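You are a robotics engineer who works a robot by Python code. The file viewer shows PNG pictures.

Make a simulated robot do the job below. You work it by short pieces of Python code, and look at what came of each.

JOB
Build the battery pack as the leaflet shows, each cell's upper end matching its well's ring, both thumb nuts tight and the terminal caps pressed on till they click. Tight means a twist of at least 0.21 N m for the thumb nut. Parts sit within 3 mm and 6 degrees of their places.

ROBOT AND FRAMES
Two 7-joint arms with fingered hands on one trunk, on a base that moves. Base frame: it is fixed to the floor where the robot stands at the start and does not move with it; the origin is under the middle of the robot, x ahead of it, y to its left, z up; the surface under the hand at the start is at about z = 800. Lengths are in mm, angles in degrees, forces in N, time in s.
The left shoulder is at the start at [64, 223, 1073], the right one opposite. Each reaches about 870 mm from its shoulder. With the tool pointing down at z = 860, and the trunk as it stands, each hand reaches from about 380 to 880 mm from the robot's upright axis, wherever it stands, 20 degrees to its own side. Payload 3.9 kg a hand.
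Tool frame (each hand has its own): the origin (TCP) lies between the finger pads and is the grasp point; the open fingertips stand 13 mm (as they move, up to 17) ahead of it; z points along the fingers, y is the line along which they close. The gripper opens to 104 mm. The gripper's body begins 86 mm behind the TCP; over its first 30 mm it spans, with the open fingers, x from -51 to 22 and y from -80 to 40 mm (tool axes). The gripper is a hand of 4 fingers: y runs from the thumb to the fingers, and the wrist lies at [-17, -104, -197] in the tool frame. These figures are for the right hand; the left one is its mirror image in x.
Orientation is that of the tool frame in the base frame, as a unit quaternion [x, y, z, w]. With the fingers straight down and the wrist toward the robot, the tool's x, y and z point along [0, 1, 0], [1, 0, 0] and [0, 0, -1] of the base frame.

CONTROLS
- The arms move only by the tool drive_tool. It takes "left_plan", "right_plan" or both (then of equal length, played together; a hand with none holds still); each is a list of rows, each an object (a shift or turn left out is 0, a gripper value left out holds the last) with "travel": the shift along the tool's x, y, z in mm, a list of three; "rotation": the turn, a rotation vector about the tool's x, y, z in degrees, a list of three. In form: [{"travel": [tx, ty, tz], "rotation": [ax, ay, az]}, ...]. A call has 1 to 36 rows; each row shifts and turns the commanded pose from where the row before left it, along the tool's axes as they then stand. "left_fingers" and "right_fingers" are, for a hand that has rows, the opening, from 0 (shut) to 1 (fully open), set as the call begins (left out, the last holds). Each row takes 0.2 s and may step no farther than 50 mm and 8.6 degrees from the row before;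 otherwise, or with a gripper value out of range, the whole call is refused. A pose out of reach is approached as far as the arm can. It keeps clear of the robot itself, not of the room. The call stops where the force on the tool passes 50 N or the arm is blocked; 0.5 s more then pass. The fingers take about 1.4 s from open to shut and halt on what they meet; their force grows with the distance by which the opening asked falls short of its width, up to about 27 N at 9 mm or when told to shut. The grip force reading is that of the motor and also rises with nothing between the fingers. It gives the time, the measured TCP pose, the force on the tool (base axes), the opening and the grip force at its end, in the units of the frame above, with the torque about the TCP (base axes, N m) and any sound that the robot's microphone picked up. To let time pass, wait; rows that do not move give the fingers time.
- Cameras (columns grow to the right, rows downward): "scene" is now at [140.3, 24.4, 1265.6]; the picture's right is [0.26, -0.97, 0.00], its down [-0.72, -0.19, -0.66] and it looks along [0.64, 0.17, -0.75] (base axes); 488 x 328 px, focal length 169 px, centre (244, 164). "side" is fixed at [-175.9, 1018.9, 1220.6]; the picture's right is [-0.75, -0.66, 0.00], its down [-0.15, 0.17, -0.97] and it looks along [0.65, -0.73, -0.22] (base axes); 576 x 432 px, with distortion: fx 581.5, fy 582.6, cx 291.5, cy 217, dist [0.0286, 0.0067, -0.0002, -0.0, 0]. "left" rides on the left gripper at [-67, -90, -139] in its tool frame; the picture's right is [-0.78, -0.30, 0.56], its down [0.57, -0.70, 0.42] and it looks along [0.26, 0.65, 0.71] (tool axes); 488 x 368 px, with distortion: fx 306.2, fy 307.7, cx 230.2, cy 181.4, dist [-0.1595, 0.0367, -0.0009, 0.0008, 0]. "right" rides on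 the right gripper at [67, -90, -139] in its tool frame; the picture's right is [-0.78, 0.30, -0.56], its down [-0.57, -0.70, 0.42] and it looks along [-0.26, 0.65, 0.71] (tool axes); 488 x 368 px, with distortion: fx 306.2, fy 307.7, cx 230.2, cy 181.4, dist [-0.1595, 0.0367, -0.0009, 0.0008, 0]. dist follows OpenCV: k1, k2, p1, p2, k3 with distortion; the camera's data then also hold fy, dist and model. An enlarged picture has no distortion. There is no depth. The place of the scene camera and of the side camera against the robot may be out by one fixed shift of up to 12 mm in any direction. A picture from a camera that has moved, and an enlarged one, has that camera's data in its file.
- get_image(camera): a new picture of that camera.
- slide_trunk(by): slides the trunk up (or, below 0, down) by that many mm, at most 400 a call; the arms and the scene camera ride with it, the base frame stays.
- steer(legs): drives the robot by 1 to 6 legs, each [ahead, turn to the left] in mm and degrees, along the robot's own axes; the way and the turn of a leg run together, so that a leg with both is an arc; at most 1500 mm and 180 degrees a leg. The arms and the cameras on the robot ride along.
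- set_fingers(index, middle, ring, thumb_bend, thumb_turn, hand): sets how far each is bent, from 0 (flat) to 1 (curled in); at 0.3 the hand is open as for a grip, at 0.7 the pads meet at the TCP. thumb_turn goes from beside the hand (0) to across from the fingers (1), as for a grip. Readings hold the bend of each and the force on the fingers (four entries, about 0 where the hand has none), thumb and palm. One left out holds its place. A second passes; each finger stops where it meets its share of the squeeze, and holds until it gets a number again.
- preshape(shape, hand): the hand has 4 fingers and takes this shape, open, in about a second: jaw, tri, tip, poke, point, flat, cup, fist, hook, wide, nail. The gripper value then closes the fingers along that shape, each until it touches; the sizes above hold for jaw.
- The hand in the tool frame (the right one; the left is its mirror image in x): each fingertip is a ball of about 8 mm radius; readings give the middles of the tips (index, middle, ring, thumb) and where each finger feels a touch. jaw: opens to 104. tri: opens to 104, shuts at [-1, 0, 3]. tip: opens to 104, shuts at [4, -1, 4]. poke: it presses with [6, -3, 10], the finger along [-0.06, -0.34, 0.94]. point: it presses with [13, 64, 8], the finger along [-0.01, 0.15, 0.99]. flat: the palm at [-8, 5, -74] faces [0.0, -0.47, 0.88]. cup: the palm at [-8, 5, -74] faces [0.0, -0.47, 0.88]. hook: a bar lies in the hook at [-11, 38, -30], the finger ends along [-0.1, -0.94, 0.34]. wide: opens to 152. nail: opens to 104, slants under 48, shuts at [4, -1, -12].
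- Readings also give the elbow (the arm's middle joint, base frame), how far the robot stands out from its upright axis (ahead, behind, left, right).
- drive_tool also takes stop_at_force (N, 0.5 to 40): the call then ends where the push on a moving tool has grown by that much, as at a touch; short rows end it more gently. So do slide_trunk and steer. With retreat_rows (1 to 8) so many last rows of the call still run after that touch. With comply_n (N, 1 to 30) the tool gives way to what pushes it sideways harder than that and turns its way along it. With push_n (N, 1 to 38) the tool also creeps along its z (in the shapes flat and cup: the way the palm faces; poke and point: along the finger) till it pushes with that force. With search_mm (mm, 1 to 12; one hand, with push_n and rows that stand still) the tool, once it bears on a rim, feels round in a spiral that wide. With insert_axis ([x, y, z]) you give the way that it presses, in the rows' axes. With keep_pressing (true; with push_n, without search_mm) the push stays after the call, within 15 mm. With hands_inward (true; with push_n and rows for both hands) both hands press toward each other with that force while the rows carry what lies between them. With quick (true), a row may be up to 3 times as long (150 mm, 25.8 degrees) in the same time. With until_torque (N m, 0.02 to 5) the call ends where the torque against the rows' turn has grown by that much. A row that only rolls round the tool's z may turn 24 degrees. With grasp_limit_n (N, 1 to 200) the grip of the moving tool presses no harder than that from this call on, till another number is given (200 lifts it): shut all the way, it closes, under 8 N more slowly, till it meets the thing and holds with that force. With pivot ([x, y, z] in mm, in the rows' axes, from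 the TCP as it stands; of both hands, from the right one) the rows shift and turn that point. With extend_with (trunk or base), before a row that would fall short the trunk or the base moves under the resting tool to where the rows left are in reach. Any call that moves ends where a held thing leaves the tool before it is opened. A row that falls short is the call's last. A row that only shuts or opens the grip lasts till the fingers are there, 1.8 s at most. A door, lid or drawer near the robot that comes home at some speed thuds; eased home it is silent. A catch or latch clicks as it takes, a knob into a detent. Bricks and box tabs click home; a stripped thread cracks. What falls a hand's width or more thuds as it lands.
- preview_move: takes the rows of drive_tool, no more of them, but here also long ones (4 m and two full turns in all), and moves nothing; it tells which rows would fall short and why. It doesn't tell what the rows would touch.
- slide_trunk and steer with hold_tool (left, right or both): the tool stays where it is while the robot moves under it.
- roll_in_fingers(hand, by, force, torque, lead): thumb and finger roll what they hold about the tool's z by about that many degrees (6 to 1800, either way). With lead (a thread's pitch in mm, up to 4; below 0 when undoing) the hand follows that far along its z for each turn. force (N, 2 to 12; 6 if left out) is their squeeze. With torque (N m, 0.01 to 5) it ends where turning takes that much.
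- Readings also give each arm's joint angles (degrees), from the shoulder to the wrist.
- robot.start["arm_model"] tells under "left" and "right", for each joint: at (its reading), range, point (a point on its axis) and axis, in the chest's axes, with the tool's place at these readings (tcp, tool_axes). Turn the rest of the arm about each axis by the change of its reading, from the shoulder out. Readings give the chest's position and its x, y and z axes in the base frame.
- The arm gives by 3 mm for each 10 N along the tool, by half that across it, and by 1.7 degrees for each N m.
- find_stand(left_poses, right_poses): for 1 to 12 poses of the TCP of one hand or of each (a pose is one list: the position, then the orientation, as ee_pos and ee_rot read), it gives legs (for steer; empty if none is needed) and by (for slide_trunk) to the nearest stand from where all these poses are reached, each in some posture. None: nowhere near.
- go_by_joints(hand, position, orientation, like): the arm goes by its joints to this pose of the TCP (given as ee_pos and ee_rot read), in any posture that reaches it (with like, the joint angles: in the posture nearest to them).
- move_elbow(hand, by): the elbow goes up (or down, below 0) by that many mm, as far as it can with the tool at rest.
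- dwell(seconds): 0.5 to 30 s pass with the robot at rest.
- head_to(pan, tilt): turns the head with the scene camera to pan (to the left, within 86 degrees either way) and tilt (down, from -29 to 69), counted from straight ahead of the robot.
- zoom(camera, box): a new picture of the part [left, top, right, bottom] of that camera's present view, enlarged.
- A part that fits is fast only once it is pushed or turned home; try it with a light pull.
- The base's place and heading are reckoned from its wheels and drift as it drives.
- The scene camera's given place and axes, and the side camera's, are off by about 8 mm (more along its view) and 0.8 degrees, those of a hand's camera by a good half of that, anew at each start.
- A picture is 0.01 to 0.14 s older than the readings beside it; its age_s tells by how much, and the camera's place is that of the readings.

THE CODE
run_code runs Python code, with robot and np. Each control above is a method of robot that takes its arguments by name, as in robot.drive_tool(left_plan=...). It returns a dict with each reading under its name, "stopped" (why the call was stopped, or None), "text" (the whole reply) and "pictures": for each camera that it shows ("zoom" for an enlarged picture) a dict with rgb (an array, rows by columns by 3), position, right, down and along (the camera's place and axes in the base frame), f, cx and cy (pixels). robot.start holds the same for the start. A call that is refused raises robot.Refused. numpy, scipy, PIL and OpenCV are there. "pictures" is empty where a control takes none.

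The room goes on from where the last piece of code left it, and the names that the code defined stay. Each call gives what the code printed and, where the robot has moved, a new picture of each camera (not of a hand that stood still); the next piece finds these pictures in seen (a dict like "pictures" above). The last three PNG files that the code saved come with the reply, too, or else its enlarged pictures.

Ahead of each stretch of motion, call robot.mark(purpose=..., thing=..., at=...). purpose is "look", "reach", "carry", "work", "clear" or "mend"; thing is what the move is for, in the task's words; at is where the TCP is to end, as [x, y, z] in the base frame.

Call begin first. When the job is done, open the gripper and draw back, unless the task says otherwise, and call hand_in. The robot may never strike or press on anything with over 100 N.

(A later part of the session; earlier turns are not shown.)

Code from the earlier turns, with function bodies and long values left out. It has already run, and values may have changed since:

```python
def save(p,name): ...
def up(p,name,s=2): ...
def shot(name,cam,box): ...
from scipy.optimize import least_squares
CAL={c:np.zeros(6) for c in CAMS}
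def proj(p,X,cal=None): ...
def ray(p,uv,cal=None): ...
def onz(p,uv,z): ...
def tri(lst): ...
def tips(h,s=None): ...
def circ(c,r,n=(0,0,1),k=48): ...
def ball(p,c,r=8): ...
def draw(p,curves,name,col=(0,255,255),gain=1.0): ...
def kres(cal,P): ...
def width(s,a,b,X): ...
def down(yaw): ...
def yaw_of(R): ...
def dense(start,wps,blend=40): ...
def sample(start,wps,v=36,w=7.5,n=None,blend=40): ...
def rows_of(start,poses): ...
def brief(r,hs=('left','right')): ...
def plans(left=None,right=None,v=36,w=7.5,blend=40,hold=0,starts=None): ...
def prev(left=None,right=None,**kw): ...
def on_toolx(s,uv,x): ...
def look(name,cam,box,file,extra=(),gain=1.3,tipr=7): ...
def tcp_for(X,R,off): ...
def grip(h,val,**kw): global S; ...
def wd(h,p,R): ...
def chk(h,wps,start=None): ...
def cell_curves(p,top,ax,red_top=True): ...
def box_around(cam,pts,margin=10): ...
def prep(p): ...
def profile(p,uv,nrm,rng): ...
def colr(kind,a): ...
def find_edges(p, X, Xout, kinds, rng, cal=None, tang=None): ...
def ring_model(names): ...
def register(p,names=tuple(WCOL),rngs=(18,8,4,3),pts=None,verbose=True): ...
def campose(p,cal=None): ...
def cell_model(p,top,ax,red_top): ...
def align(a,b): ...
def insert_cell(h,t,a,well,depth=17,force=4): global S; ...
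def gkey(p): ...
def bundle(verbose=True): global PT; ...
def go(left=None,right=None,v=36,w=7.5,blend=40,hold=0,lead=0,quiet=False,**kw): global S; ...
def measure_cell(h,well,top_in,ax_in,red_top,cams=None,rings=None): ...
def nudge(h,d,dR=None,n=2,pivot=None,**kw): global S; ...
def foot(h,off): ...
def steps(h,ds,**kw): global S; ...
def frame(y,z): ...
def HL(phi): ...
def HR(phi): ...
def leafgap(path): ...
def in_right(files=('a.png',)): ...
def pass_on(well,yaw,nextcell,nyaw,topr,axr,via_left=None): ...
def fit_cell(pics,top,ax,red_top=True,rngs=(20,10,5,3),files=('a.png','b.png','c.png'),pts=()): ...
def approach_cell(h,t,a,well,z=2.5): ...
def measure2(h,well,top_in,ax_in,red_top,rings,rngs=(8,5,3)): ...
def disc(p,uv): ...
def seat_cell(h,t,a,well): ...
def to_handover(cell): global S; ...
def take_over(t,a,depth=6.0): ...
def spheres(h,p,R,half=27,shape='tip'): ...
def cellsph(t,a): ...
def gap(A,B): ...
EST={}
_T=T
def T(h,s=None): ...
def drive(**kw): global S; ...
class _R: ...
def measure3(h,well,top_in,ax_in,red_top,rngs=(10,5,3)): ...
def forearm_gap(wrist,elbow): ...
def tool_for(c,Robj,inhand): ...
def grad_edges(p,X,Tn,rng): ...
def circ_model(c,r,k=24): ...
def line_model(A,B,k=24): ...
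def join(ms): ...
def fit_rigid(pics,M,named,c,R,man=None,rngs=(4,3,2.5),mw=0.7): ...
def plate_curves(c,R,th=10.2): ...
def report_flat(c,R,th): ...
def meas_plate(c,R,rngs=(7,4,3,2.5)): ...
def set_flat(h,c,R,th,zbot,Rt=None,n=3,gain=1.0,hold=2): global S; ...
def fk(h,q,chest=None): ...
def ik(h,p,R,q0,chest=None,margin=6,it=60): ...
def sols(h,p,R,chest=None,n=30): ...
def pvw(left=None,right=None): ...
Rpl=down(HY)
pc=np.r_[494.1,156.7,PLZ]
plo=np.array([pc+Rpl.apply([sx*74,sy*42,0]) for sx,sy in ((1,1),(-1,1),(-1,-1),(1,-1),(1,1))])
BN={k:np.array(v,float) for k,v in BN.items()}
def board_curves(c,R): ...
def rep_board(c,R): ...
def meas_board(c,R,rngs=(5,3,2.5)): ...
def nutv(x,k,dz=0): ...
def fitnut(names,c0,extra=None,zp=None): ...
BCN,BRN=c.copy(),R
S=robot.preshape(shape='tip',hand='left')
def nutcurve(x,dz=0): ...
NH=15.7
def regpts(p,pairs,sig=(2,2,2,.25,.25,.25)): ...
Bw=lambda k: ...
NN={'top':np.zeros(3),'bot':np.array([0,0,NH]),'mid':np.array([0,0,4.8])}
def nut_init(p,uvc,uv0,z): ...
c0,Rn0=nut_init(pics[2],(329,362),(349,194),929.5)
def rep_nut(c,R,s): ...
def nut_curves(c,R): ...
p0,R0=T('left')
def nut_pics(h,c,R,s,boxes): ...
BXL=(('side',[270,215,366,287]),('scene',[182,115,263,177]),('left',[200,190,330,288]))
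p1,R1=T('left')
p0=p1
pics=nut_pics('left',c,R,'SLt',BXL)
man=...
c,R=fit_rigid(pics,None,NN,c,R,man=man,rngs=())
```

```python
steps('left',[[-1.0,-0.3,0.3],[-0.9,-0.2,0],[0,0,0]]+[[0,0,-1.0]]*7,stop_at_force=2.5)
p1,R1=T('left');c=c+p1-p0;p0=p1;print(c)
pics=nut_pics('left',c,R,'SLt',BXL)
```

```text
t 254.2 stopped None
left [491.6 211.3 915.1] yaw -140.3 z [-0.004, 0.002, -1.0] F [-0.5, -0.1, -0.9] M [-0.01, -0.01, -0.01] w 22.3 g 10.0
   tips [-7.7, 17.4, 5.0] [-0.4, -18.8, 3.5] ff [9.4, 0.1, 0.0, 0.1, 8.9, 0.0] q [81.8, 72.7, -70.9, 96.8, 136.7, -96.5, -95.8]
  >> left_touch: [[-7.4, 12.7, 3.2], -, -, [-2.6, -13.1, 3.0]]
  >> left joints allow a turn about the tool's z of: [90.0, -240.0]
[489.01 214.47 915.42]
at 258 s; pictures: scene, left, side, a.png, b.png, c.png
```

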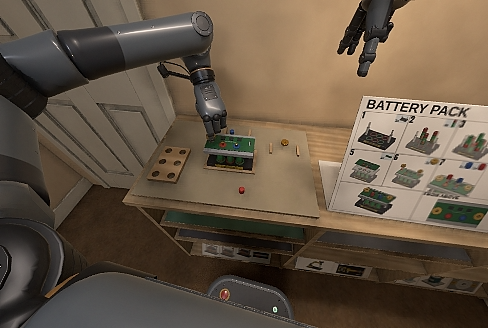

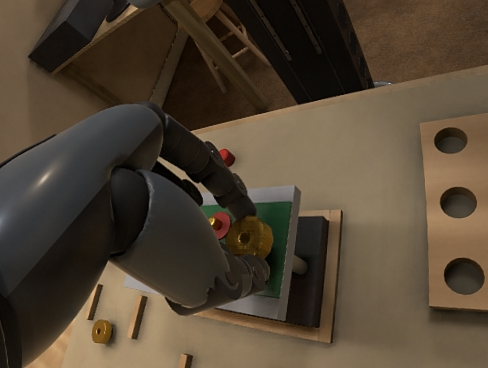

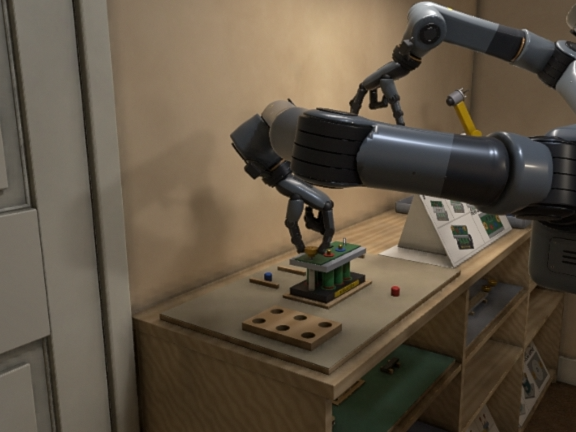

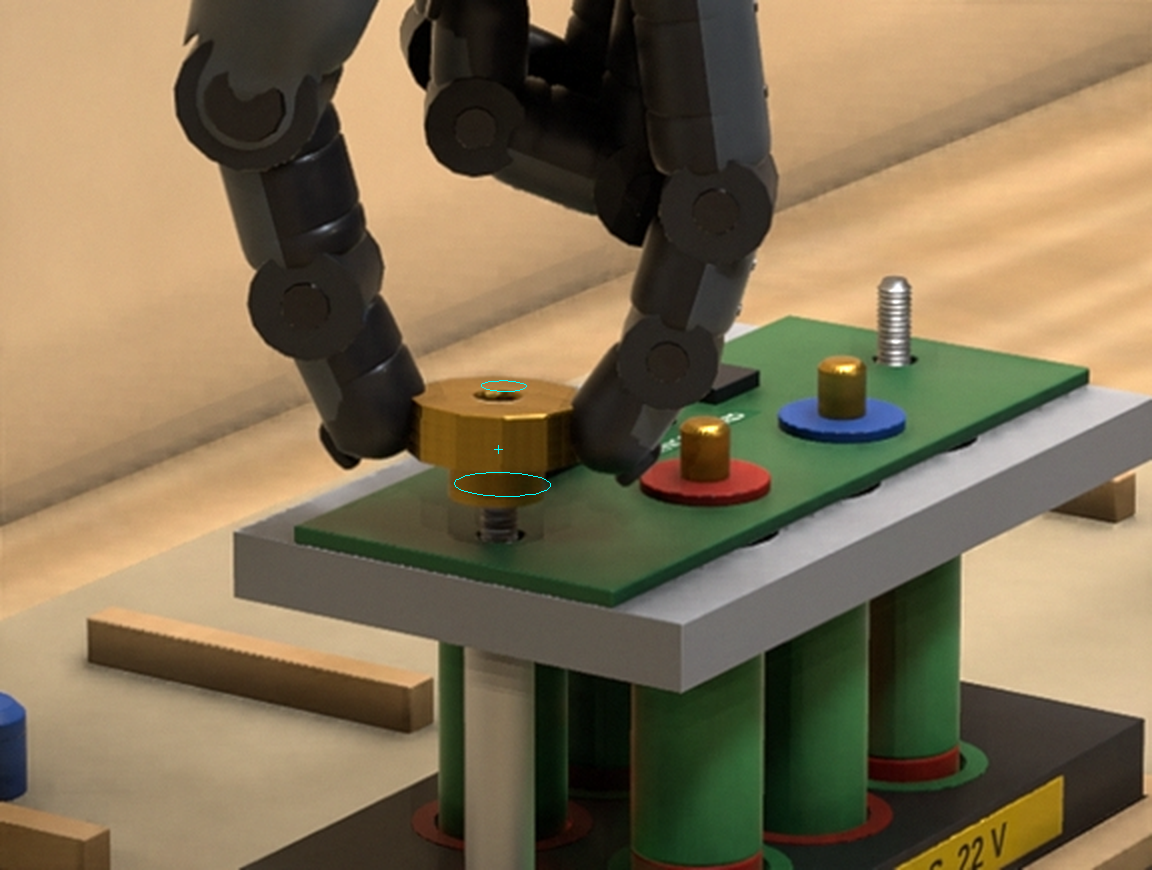

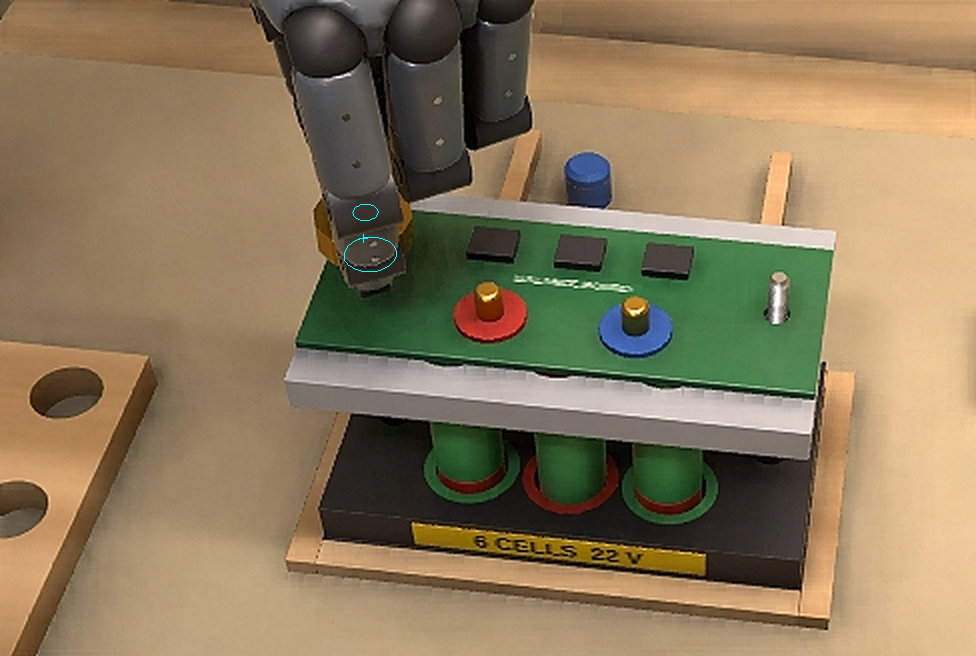

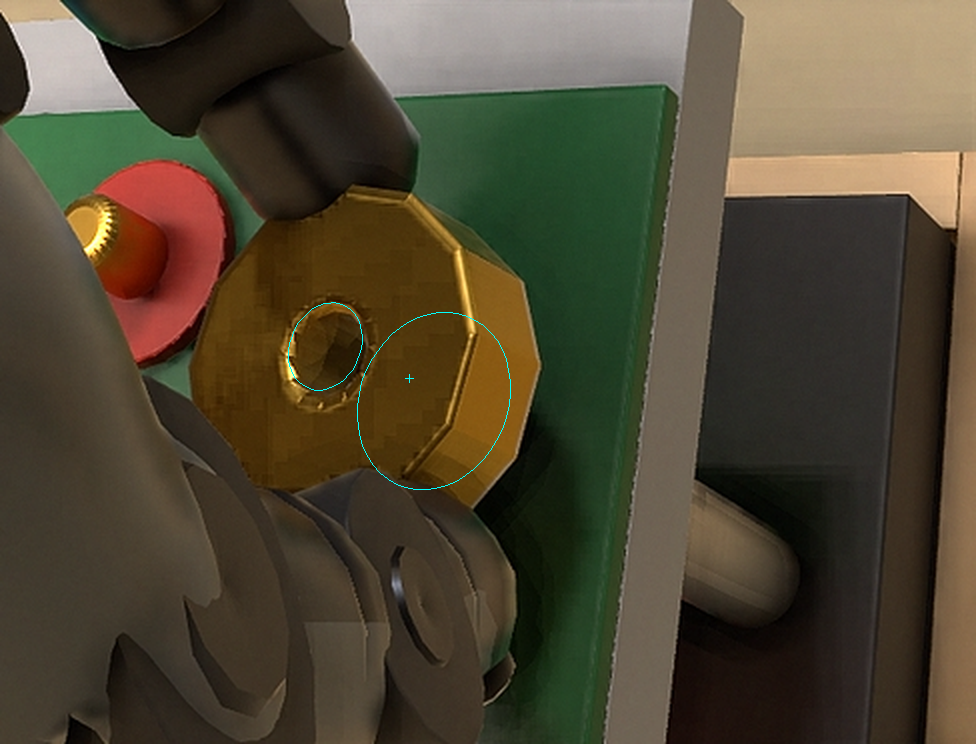

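```python
def nut_z(s,p=None):
    return None
steps('left',[[0,0,-0.8]]*9,stop_at_force=2.5)
p1,R1=T('left');c=np.r_[PT['SLt'][:2],913.9+p1[2]-p0[2]];p0=p1;print(c)
R=down(yaw_of(R))
pics=nut_pics('left',c,R,'SLt',(BXL[0],BXL[2]))
```

```text
t 261.9 stopped stopped in row 5 (left hand): the force on the tool changed by as much as was asked; the commanded pose now lies on the row's line, as far along as the tool got
left [491.4 213.6 912.9] yaw -140.3 z [-0.004, 0.002, -1.0] F [-0.9, 0.3, 0.1] M [-0.01, 0.04, 0.02] w 22.3 g 9.9
   tips [-7.7, 17.4, 5.0] [-0.4, -18.8, 3.5] ff [9.7, 0.0, 0.0, 0.1, 8.9, 0.1] q [81.5, 72.7, -70.9, 96.9, 136.5, -96.3, -95.9]
  >> left_touch: [[-7.2, 12.6, 4.2], -, -, [-2.1, -13.4, 3.0]]
  >> left joints allow a turn about the tool's z of: [90.0, -240.0]
  >> stopped in row 5 (left hand): the force on the tool changed by as much as was asked; the commanded pose now lies on the row's line, as far along as the tool got
[488.49 216.36 911.7 ]
at 264 s; pictures: scene, side, a.png, b.png
```

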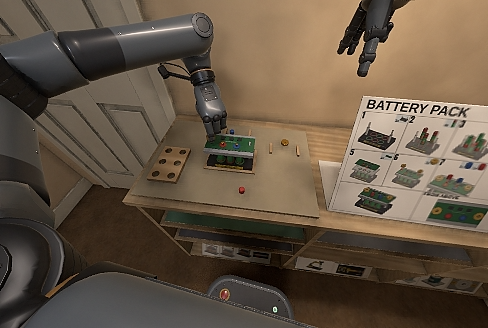

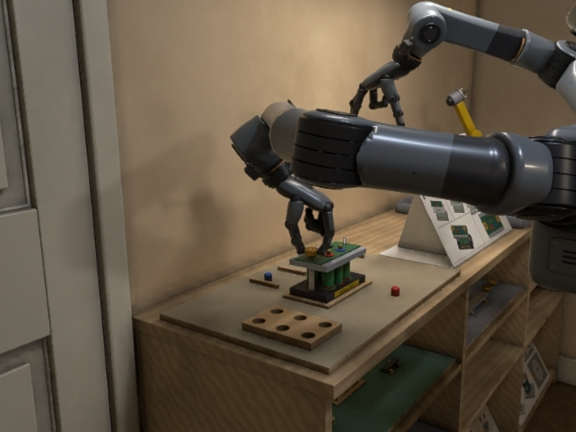

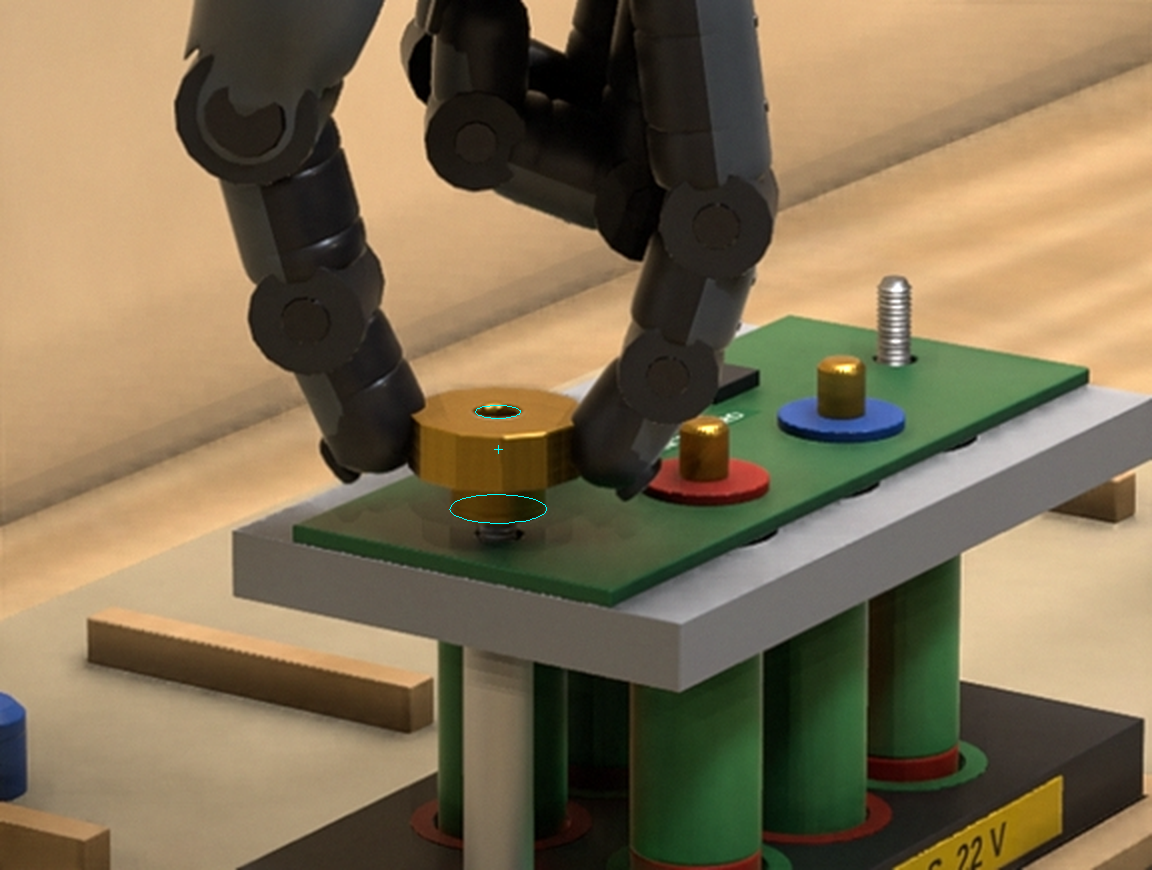

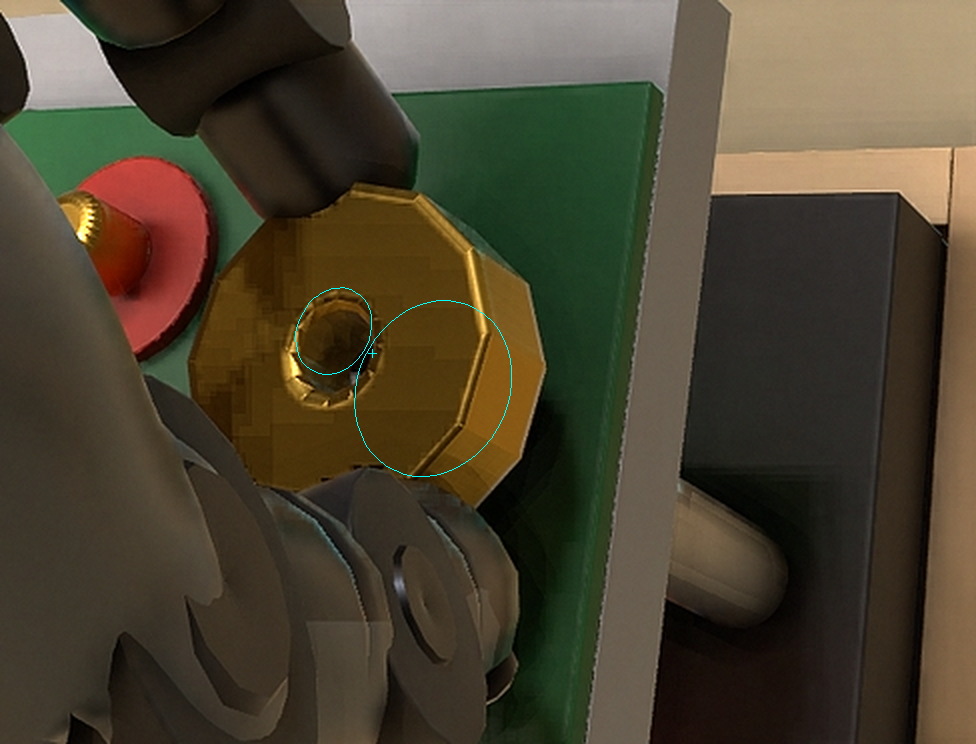

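```python
robot.mark(purpose='work',thing='left thumb nut',at=[491.4,213.0,908.7])
def roll(h,**kw):
    global S
    S=robot.roll_in_fingers(hand=h,**kw);EST.clear();brief(S,[h]);print({k:v for k,v in S.items() if not(k.startswith('left') or k.startswith('right') or k in('text','pictures'))})
roll('left',by=360,force=6,torque=0.26,lead=1.25)
p1,R1=T('left');c=np.r_[PT['SLt'][:2],911.7-1.25];p0=p1
pics=nut_pics('left',c,R,'SLt',(BXL[0],BXL[2]))
```

```text
t 316.7 stopped None
left [490.8 216.9 910.6] yaw 160.0 z [-0.009, -0.009, -1.0] F [-0.3, -0.1, 0.5] M [0.03, 0.0, 0.02] w 33.8 g 0.0
   tips [-10.3, 23.7, 3.8] [-0.3, -24.5, 2.7] ff [0.1, 0.0, 0.0, 0.0, 0.1, 0.1] q [92.3, 62.3, -82.7, 98.2, 125.5, -115.1, -142.4]
  >> fingers rolled: 360.0
  >> strokes: 7
{'stopped': None, 't': 316.7, 'trunk travel left (down, up)': [-521.0, 419.0], 'robot x, y, heading': [-1.1, 1.6, 0.1], 'stands out': [642.0, 235.0, 463.0, 469.0], 'chest position': [-0.9, -1.1, 1066.2], 'chest axes': [[1.0, 0.0, -0.0002], [0.0, 1.0, 0.0], [0.0002, 0.0, 1.0]], 'head pan, tilt': [13.9, 49.9], 'fingers rolled': 360.0, 'strokes': 7}
at 319 s; pictures: scene, left, side, a.png, b.png
```

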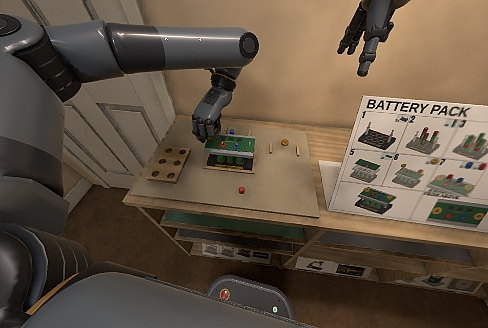

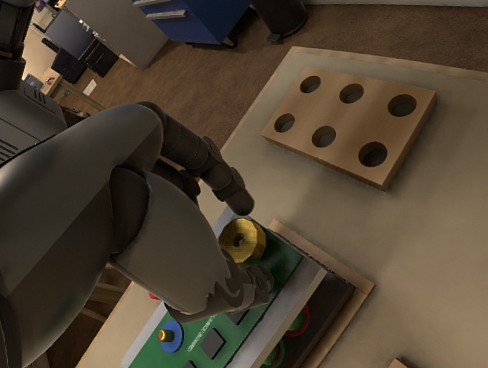

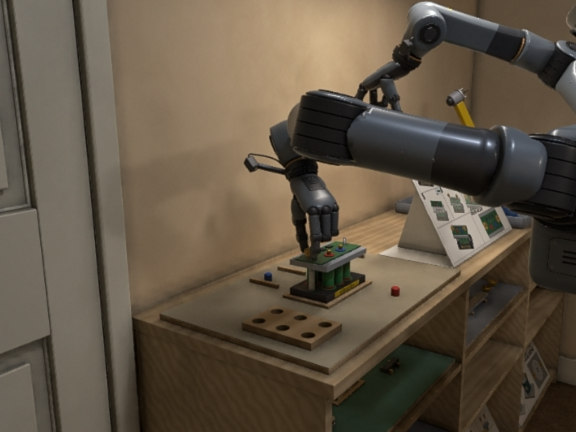

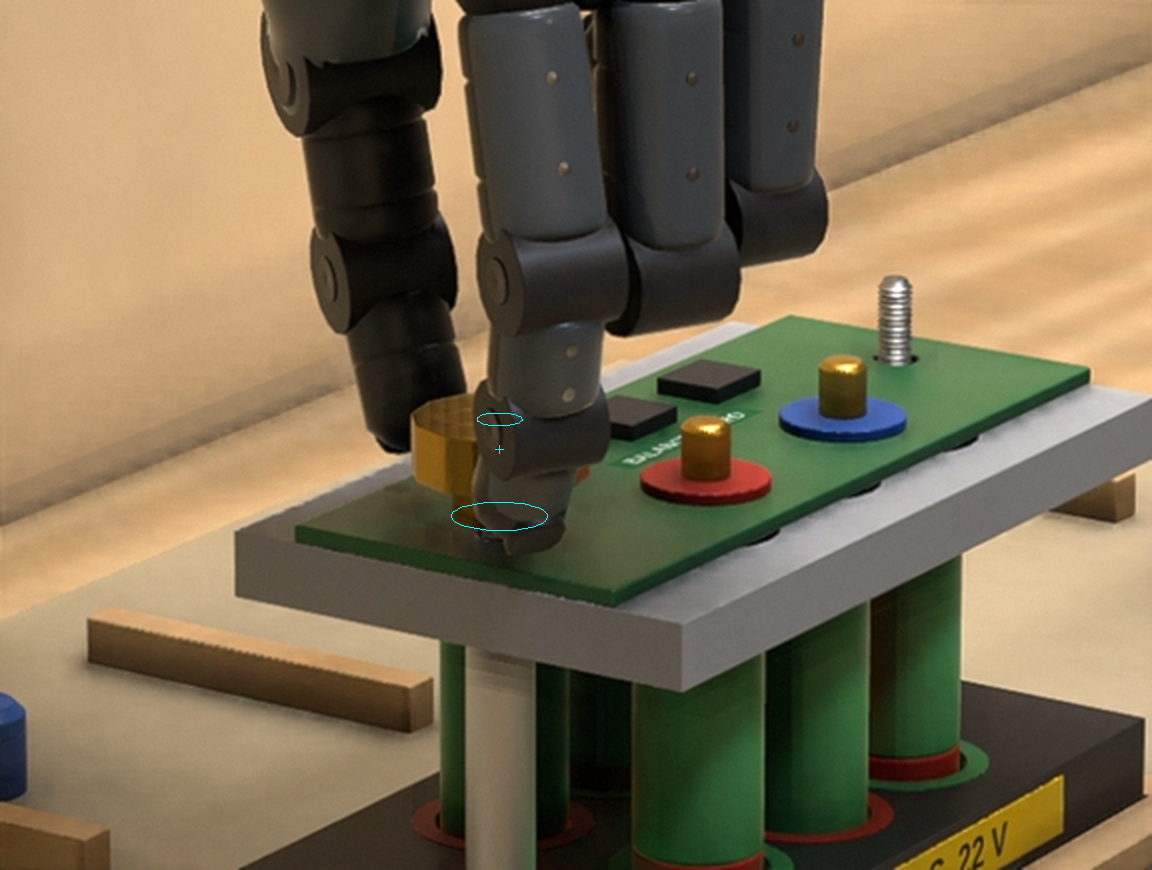

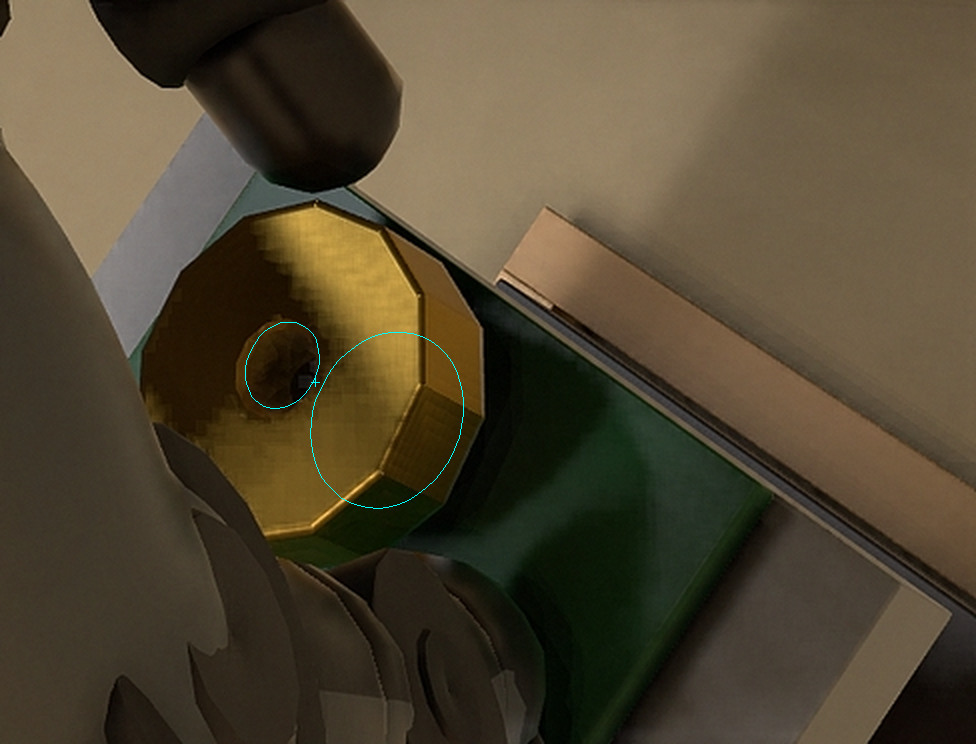

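```python
pl_=pics[1]
regpts(pl_,[(Bw('nr'),(772,493)),(plo[0]*0+pc+Rpl.apply([74,42,0]),(900,585))])
c0,Rn0=nut_init(pl_,(279,366),(316,202),910.7)
man=[{'top':(279,366),'v0':(316,202),'v1':(383,231),'v2':(421,296),'v3':(422,385),'v4':(381,473),'v5':(312,528),'w2':(483,329),'w3':(484,416),'w4':(444,504)}]
pl_.pop('cal')
cc,RR=fit_rigid([pl_],None,NN,c0,Rn0,man=man,rngs=());print(cc,RR.apply([0,0,1]),'v0 azimuth',np.degrees(np.arctan2(*RR.apply([1,0,0])[[1,0]])))
p1,R1=_T('left',S);print('in hand',R1.inv().apply(cc-p1),R1.inv().apply(np.r_[PT['SLt'][:2],910.7]-p1),R1.inv().apply(onz(pl_,(279,366),910.7)-p1))
print(S['left_fingertips'])
PVL=np.array([-4.0,-0.3,0])
def rollrows(total,n):
    k=np.arange(n)+.5;wt=np.minimum(1,np.minimum(k,n-k)/1.2);return [{'rotation':[0,0,float(a)]} for a in total*wt/wt.sum()]
print(rollrows(90,6))
for y0,y1 in ((-103,-193),(-100,-190)):
    pvw(left=[(tcp_for(np.r_[PT['SLt'][:2],910.],down(y),PVL),down(y)) for y in (y0,y1,y0,y1)])
```

```text
regpts [-2.03 -2.5  -7.13  0.06 -0.07 -0.02] res [-7.3 -4.5  6.9  4.1]
 manual rms 1.3213523483922258
[487.5  215.79 909.61] [ 0.01  0.02 -1.  ] v0 azimuth 121.26143000163164
in hand [2.17 2.72 1.03] [ 1.3   1.99 -0.08] [ 1.46  1.9  -0.07]
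[[-10.3, 23.7, 3.8], [10.7, -2.9, -45.4], [29.7, -6.8, -54.9], [-0.3, -24.5, 2.7]]
[{'rotation': [0, 0, 7.758620689655172]}, {'rotation': [0, 0, 18.620689655172413]}, {'rotation': [0, 0, 18.620689655172413]}, {'rotation': [0, 0, 18.620689655172413]}, {'rotation': [0, 0, 18.620689655172413]}, {'rotation': [0, 0, 7.758620689655172]}]
every row is in reach
left fingertips at the last pose, as now bent (base frame): [[466.0, 226.0, 906.0], [487.0, 201.0, 956.0], [487.0, 181.0, 964.0], [511.0, 206.0, 907.0]]
every row is in reach
left fingertips at the last pose, as now bent (base frame): [[465.0, 225.0, 906.0], [488.0, 201.0, 956.0], [489.0, 181.0, 964.0], [512.0, 208.0, 907.0]]
at 322 s; pictures: scene, side
```

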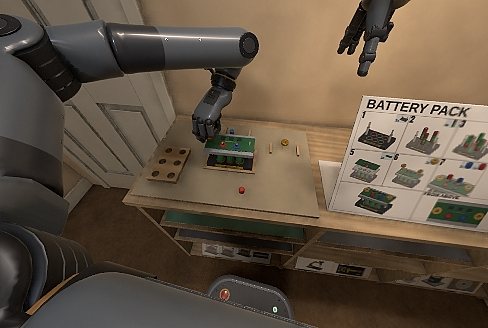

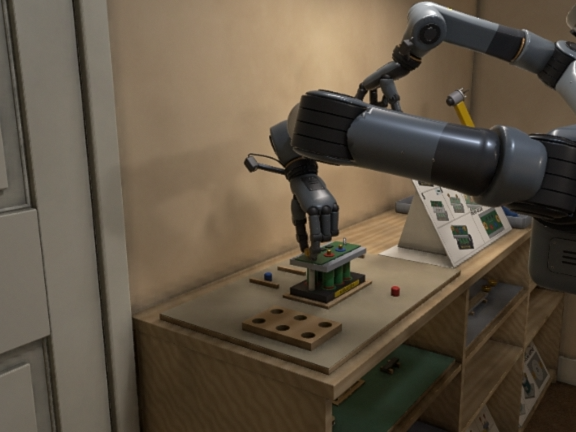

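```python
S=robot.drive_tool(left_plan=[{'travel':[0,0,0]},{'travel':[0.8,0.3,0],'rotation':[0,0,-6]},{'travel':[0.8,0.3,0],'rotation':[0,0,-8.5]},{'travel':[0.8,0.3,0],'rotation':[0,0,-8.5]},{'travel':[0,0,0],'rotation':[0,0,-7]}],left_fingers=0.42,pivot=[1.4,2.0,0]);brief(S,['left'])
def inhand_axis(h,s,z):
    p1,R1=_T(h,S);return R1.inv().apply(np.r_[PT[s][:2],z]-p1)
print(inhand_axis('left','SLt',910.7),T('left')[0])
p=shot('h_left','left',[200,190,330,288]);draw(p,nut_curves(np.r_[PT['SLt'][:2],910.7],R)[2:3],'a.png',gain=1.5)
```

```text
t 325.6 stopped None
left [488.7 215.6 910.4] yaw -170.2 z [-0.011, -0.007, -1.0] F [0.2, 0.3, 0.0] M [0.02, 0.03, 0.03] w 42.1 g 0.0
   tips [-8.8, 29.0, 3.9] [0.2, -30.0, 2.7] ff [0.1, 0.1, 0.0, 0.0, 0.0, 0.0] q [93.9, 66.2, -86.0, 94.1, 136.7, -105.5, -121.9]
  >> left joints allow a turn about the tool's z of: [60.0, -150.0]
[-0.78  0.08 -0.3 ] [488.7 215.6 910.4]
at 327 s; pictures: scene, left, side, a.png
```

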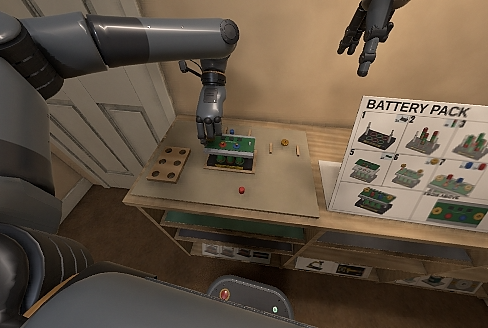

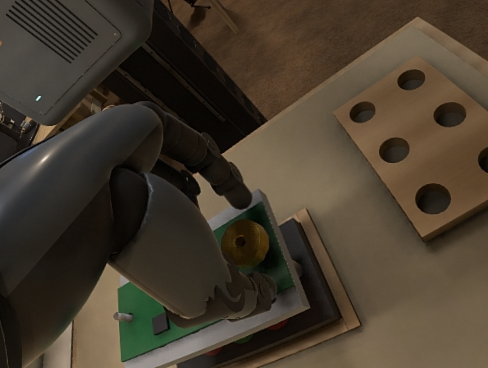

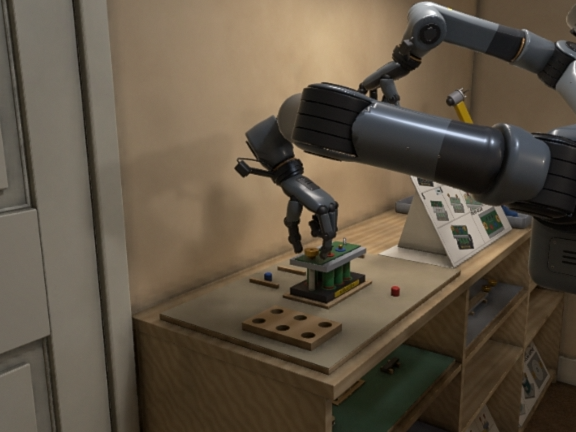

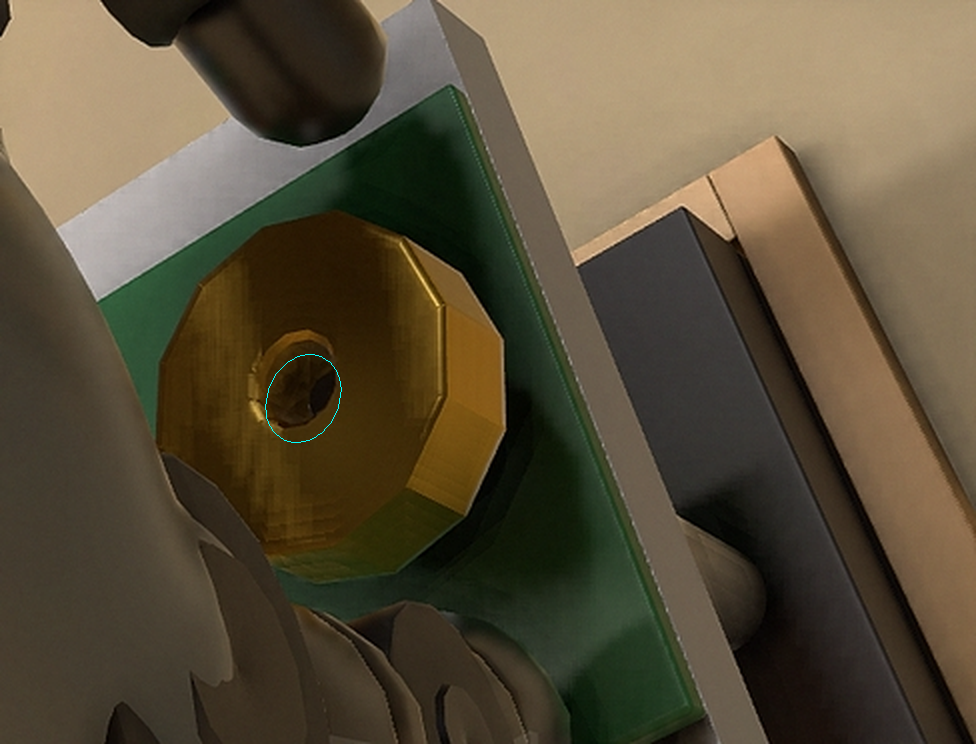

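```python
def inhand_px(h,p,uv,zt):
    p1,R1=_T(h,S);X=onz(p,uv,p1[2]-zt);return R1.inv().apply(X-p1)
q=inhand_px('left',p,(297,382),-0.3);print(q, 'ref', inhand_px('left',p,(333,350),1.1), 'ref first',inhand_px('left',p,(329,362),1.06))
```

```text
[-0.79  1.62 -0.28] ref [-4.05  3.08  1.12] ref first [-3.38  2.35  1.07]
at 327 s; pictures: none, as the robot has not moved
```

```python
PVL=np.array([-4.0,0.3,0]);AXL=np.r_[488.5,216.2,0]
def at_axis(AX,PV,yaw,z): return (tcp_for(AX+[0,0,z],down(yaw),PV),down(yaw))
go(left=[at_axis(AXL,PVL,y,910.0)+(3,) for y in (-145,-122,-101)],w=8.2,left_fingers=0.35)
def axis_torque(h,AX):
    p1,_=T(h);F=np.array(S[h+'_force']);M=np.array(S[h+'_ft_torque']);r=(p1-AX)/1000;return M[2]+r[0]*F[1]-r[1]*F[0]
def stroke(h,PV,AX,ang=90,n=6,lim=10,tq=0.12,hold=0):
    global S
    y0=yaw_of(T(h)[1])
    S=robot.drive_tool(**{h+'_plan':[{'travel':[0,0,0]}]+rollrows(ang,n)+[{'travel':[0,0,0]}]*hold,h+'_fingers':0.0},grasp_limit_n=lim,pivot=[float(x) for x in PV],until_torque=tq)
    brief(S,[h]);d=(y0-yaw_of(T(h)[1]))%360;print('   turned',round(d,1),'torque on axis',round(axis_torque(h,AX),3));return d
p=shot('s0','left',[200,190,330,288]);draw(p,[],'a.png',gain=1.5)
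tot=stroke('left',PVL,AXL)
p=shot('s1','left',[200,190,330,288]);draw(p,[],'b.png',gain=1.5)
```

```text
t 331.1 stopped None
left [491.6 216.5 910.7] yaw -100.9 z [-0.0, -0.004, -1.0] F [0.2, 0.4, 0.2] M [-0.03, -0.04, 0.0] w 36.6 g 0.0
   tips [-9.0, 24.8, 3.9] [-1.1, -27.5, 3.4] ff [0.1, 0.0, 0.0, 0.0, 0.1, 0.0] q [95.5, 87.0, -91.2, 108.6, 142.0, -67.6, -72.1]
  >> left joints allow a turn about the tool's z of: [130.0, -90.0]
   err left [-0.88  0.77  0.7 ] [-0.23  0.02  0.09]
t 335.4 stopped None
left [488.6 214.  909.3] yaw 169.0 z [0.005, -0.003, -1.0] F [0.3, 4.0, 0.5] M [0.01, 0.01, 0.02] w 23.1 g 9.9
   tips [-7.8, 17.0, 4.0] [-1.0, -20.4, 2.6] ff [9.5, 0.0, 0.0, 0.0, 8.4, 0.1] q [95.0, 63.2, -86.2, 97.3, 129.8, -110.8, -136.1]
  >> left_touch: [[-6.6, 12.9, 3.8], -, -, [0.3, -15.1, 1.7]]
  >> left joints allow a turn about the tool's z of: [40.0, -170.0]
   turned 90.1 torque on axis 0.021
at 336 s; pictures: scene, left, side, a.png, b.png
```

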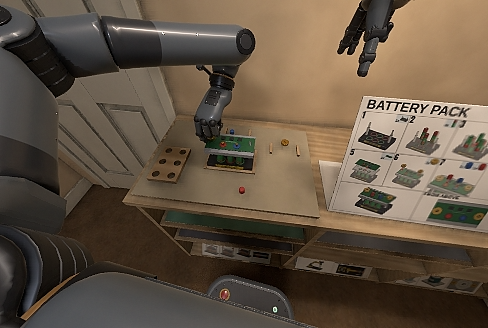

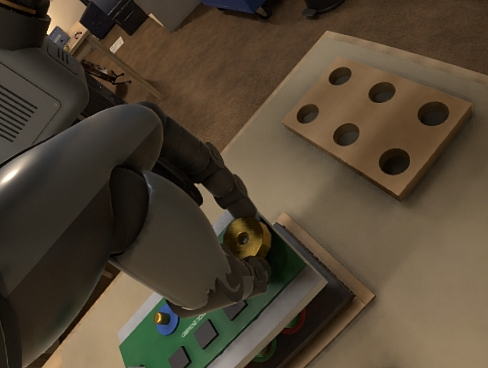

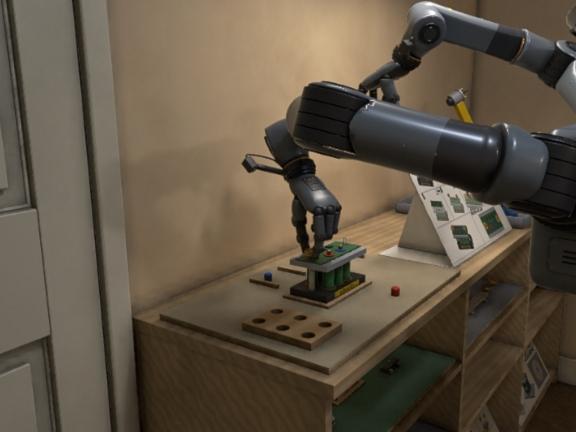

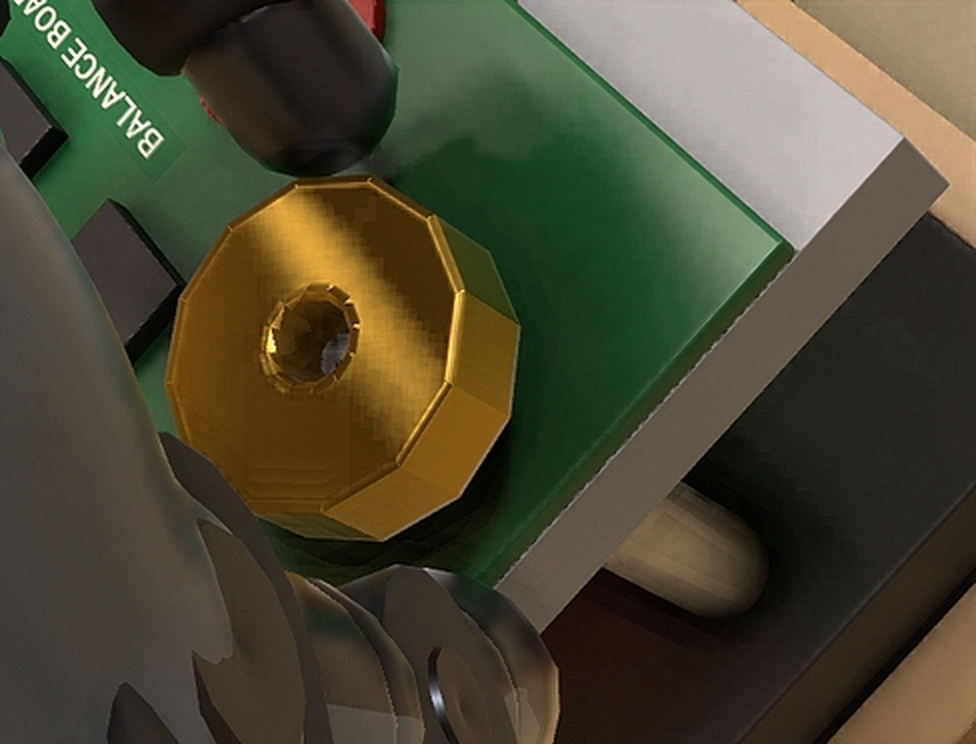

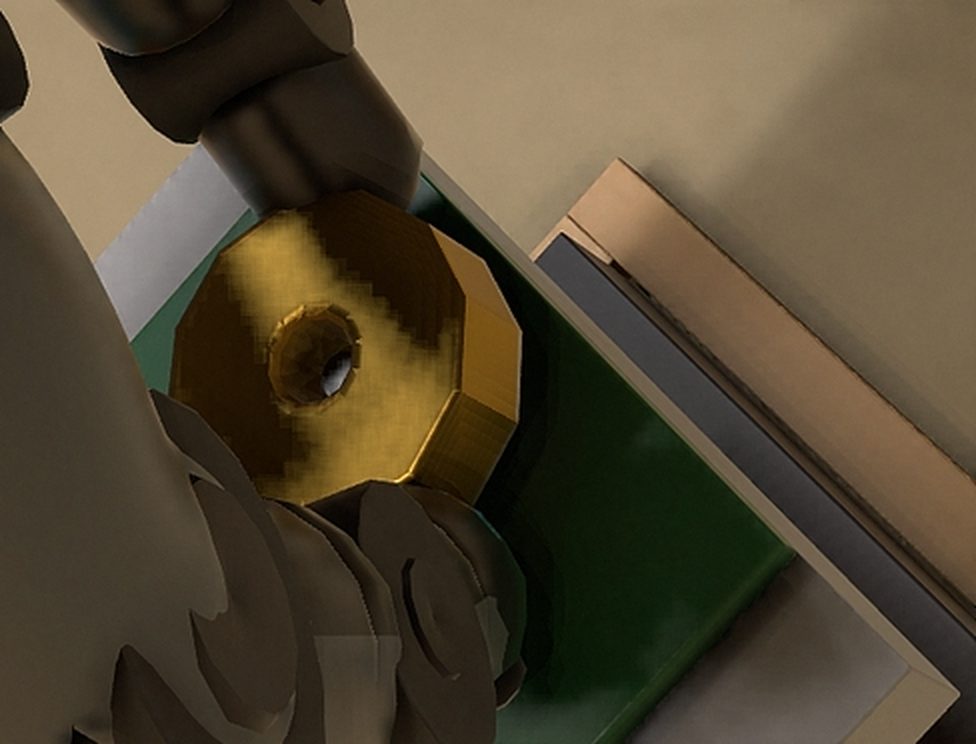

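```python
def back(h,PV,ang=90,n=6,shift=(0,0,0),op=0.35):
    global S
    rows=rollrows(-ang,n)
    if any(shift):
        assert abs(rows[0]['rotation'][2])<=8.6
        rows[0]['travel']=[float(x) for x in shift]
    S=robot.drive_tool(**{h+'_plan':[{'travel':[0,0,0]}]+rows,h+'_fingers':op},pivot=[float(x) for x in PV])
    print('   back: t',S['t'],S['stopped'],T(h)[0].round(1),round(yaw_of(T(h)[1]),1),'F',S[h+'_force'],'ff',S[h+'_finger forces'],'w',S[h+'_gripper_width'])
import io,contextlib
def stroke(h,PV,AX,ang=90,n=6,lim=10,tq=0.12,hold=0):
    global S
    y0=yaw_of(T(h)[1])
    S=robot.drive_tool(**{h+'_plan':[{'travel':[0,0,0]}]+rollrows(ang,n)+[{'travel':[0,0,0]}]*hold,h+'_fingers':0.0},grasp_limit_n=lim,pivot=[float(x) for x in PV],until_torque=tq)
    d=(y0-yaw_of(T(h)[1])+180)%360-180
    print('turn: t',S['t'],S['stopped'],T(h)[0].round(1),'turned',round(d,1),'Mz',round(axis_torque(h,AX),3),'F',S[h+'_force'],'M',S[h+'_ft_torque'],'w',S[h+'_gripper_width'],'g',S[h+'_gripper_force'],[l for l in S['text'].split('\n') if 'sound' in l or 'heard' in l or 'short' in l]);return d
for i in range(5):
    back('left',PVL,shift=(1.0 if i==0 else 0,0,0.2))
    d=stroke('left',PVL,AXL);tot+=d
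    if S['stopped'] or abs(d-90)>5: break
print(tot)
c=np.r_[PT['SLt'][:2],910.7-tot/360]
pics=nut_pics('left',c,R,'SLt',(BXL[0],BXL[2]))
```

```text
back: t 341.9 None [492.6 215.8 910. ] -100.9 F [-0.2, 0.0, -0.4] ff [0.0, 0.0, 0.0, 0.1, 0.0, 0.0] w 37.2
turn: t 345.0 None [487.7 213.8 910. ] turned 90.0 Mz 0.041 F [2.1, 5.5, 0.0] M [0.0, 0.0, 0.04] w 23.0 g 9.9 []
   back: t 349.0 None [492.5 213.3 912. ] -100.9 F [-0.1, 0.7, -0.5] ff [0.0, 0.0, 0.0, 0.0, 0.1, 0.1] w 36.4
turn: t 352.1 None [486.8 212.8 910.6] turned 90.1 Mz 0.023 F [-0.5, 2.9, 1.6] M [0.01, 0.02, 0.03] w 21.4 g 9.8 []
   back: t 355.1 None [493.2 213.8 908.5] -100.7 F [0.5, -0.5, 0.7] ff [0.0, 0.0, 0.0, 0.1, 0.0, 0.1] w 36.4
turn: t 358.1 None [486.6 211.8 909.1] turned 90.5 Mz 0.029 F [-1.5, 2.3, -0.5] M [0.03, 0.04, 0.04] w 21.1 g 9.9 []
   back: t 361.2 None [491.3 215.3 909.6] -100.8 F [0.8, -0.3, 1.0] ff [0.0, 0.0, 0.0, 0.0, 0.0, 0.0] w 38.4
turn: t 364.2 None [487.6 212.6 909.5] turned 90.1 Mz 0.021 F [-1.6, 3.1, 1.1] M [-0.02, 0.04, 0.03] w 23.9 g 9.7 []
   back: t 367.3 None [492.6 213.4 908.5] -100.9 F [-0.7, 0.2, -0.6] ff [0.0, 0.0, 0.0, 0.0, 0.0, 0.1] w 36.8
turn: t 370.6 None [487.  212.8 908.1] turned 90.1 Mz 0.061 F [1.3, 2.5, 0.3] M [0.01, -0.03, 0.06] w 24.2 g 9.7 []
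540.9000583618786
at 373 s; pictures: scene, side, a.png, b.png
```

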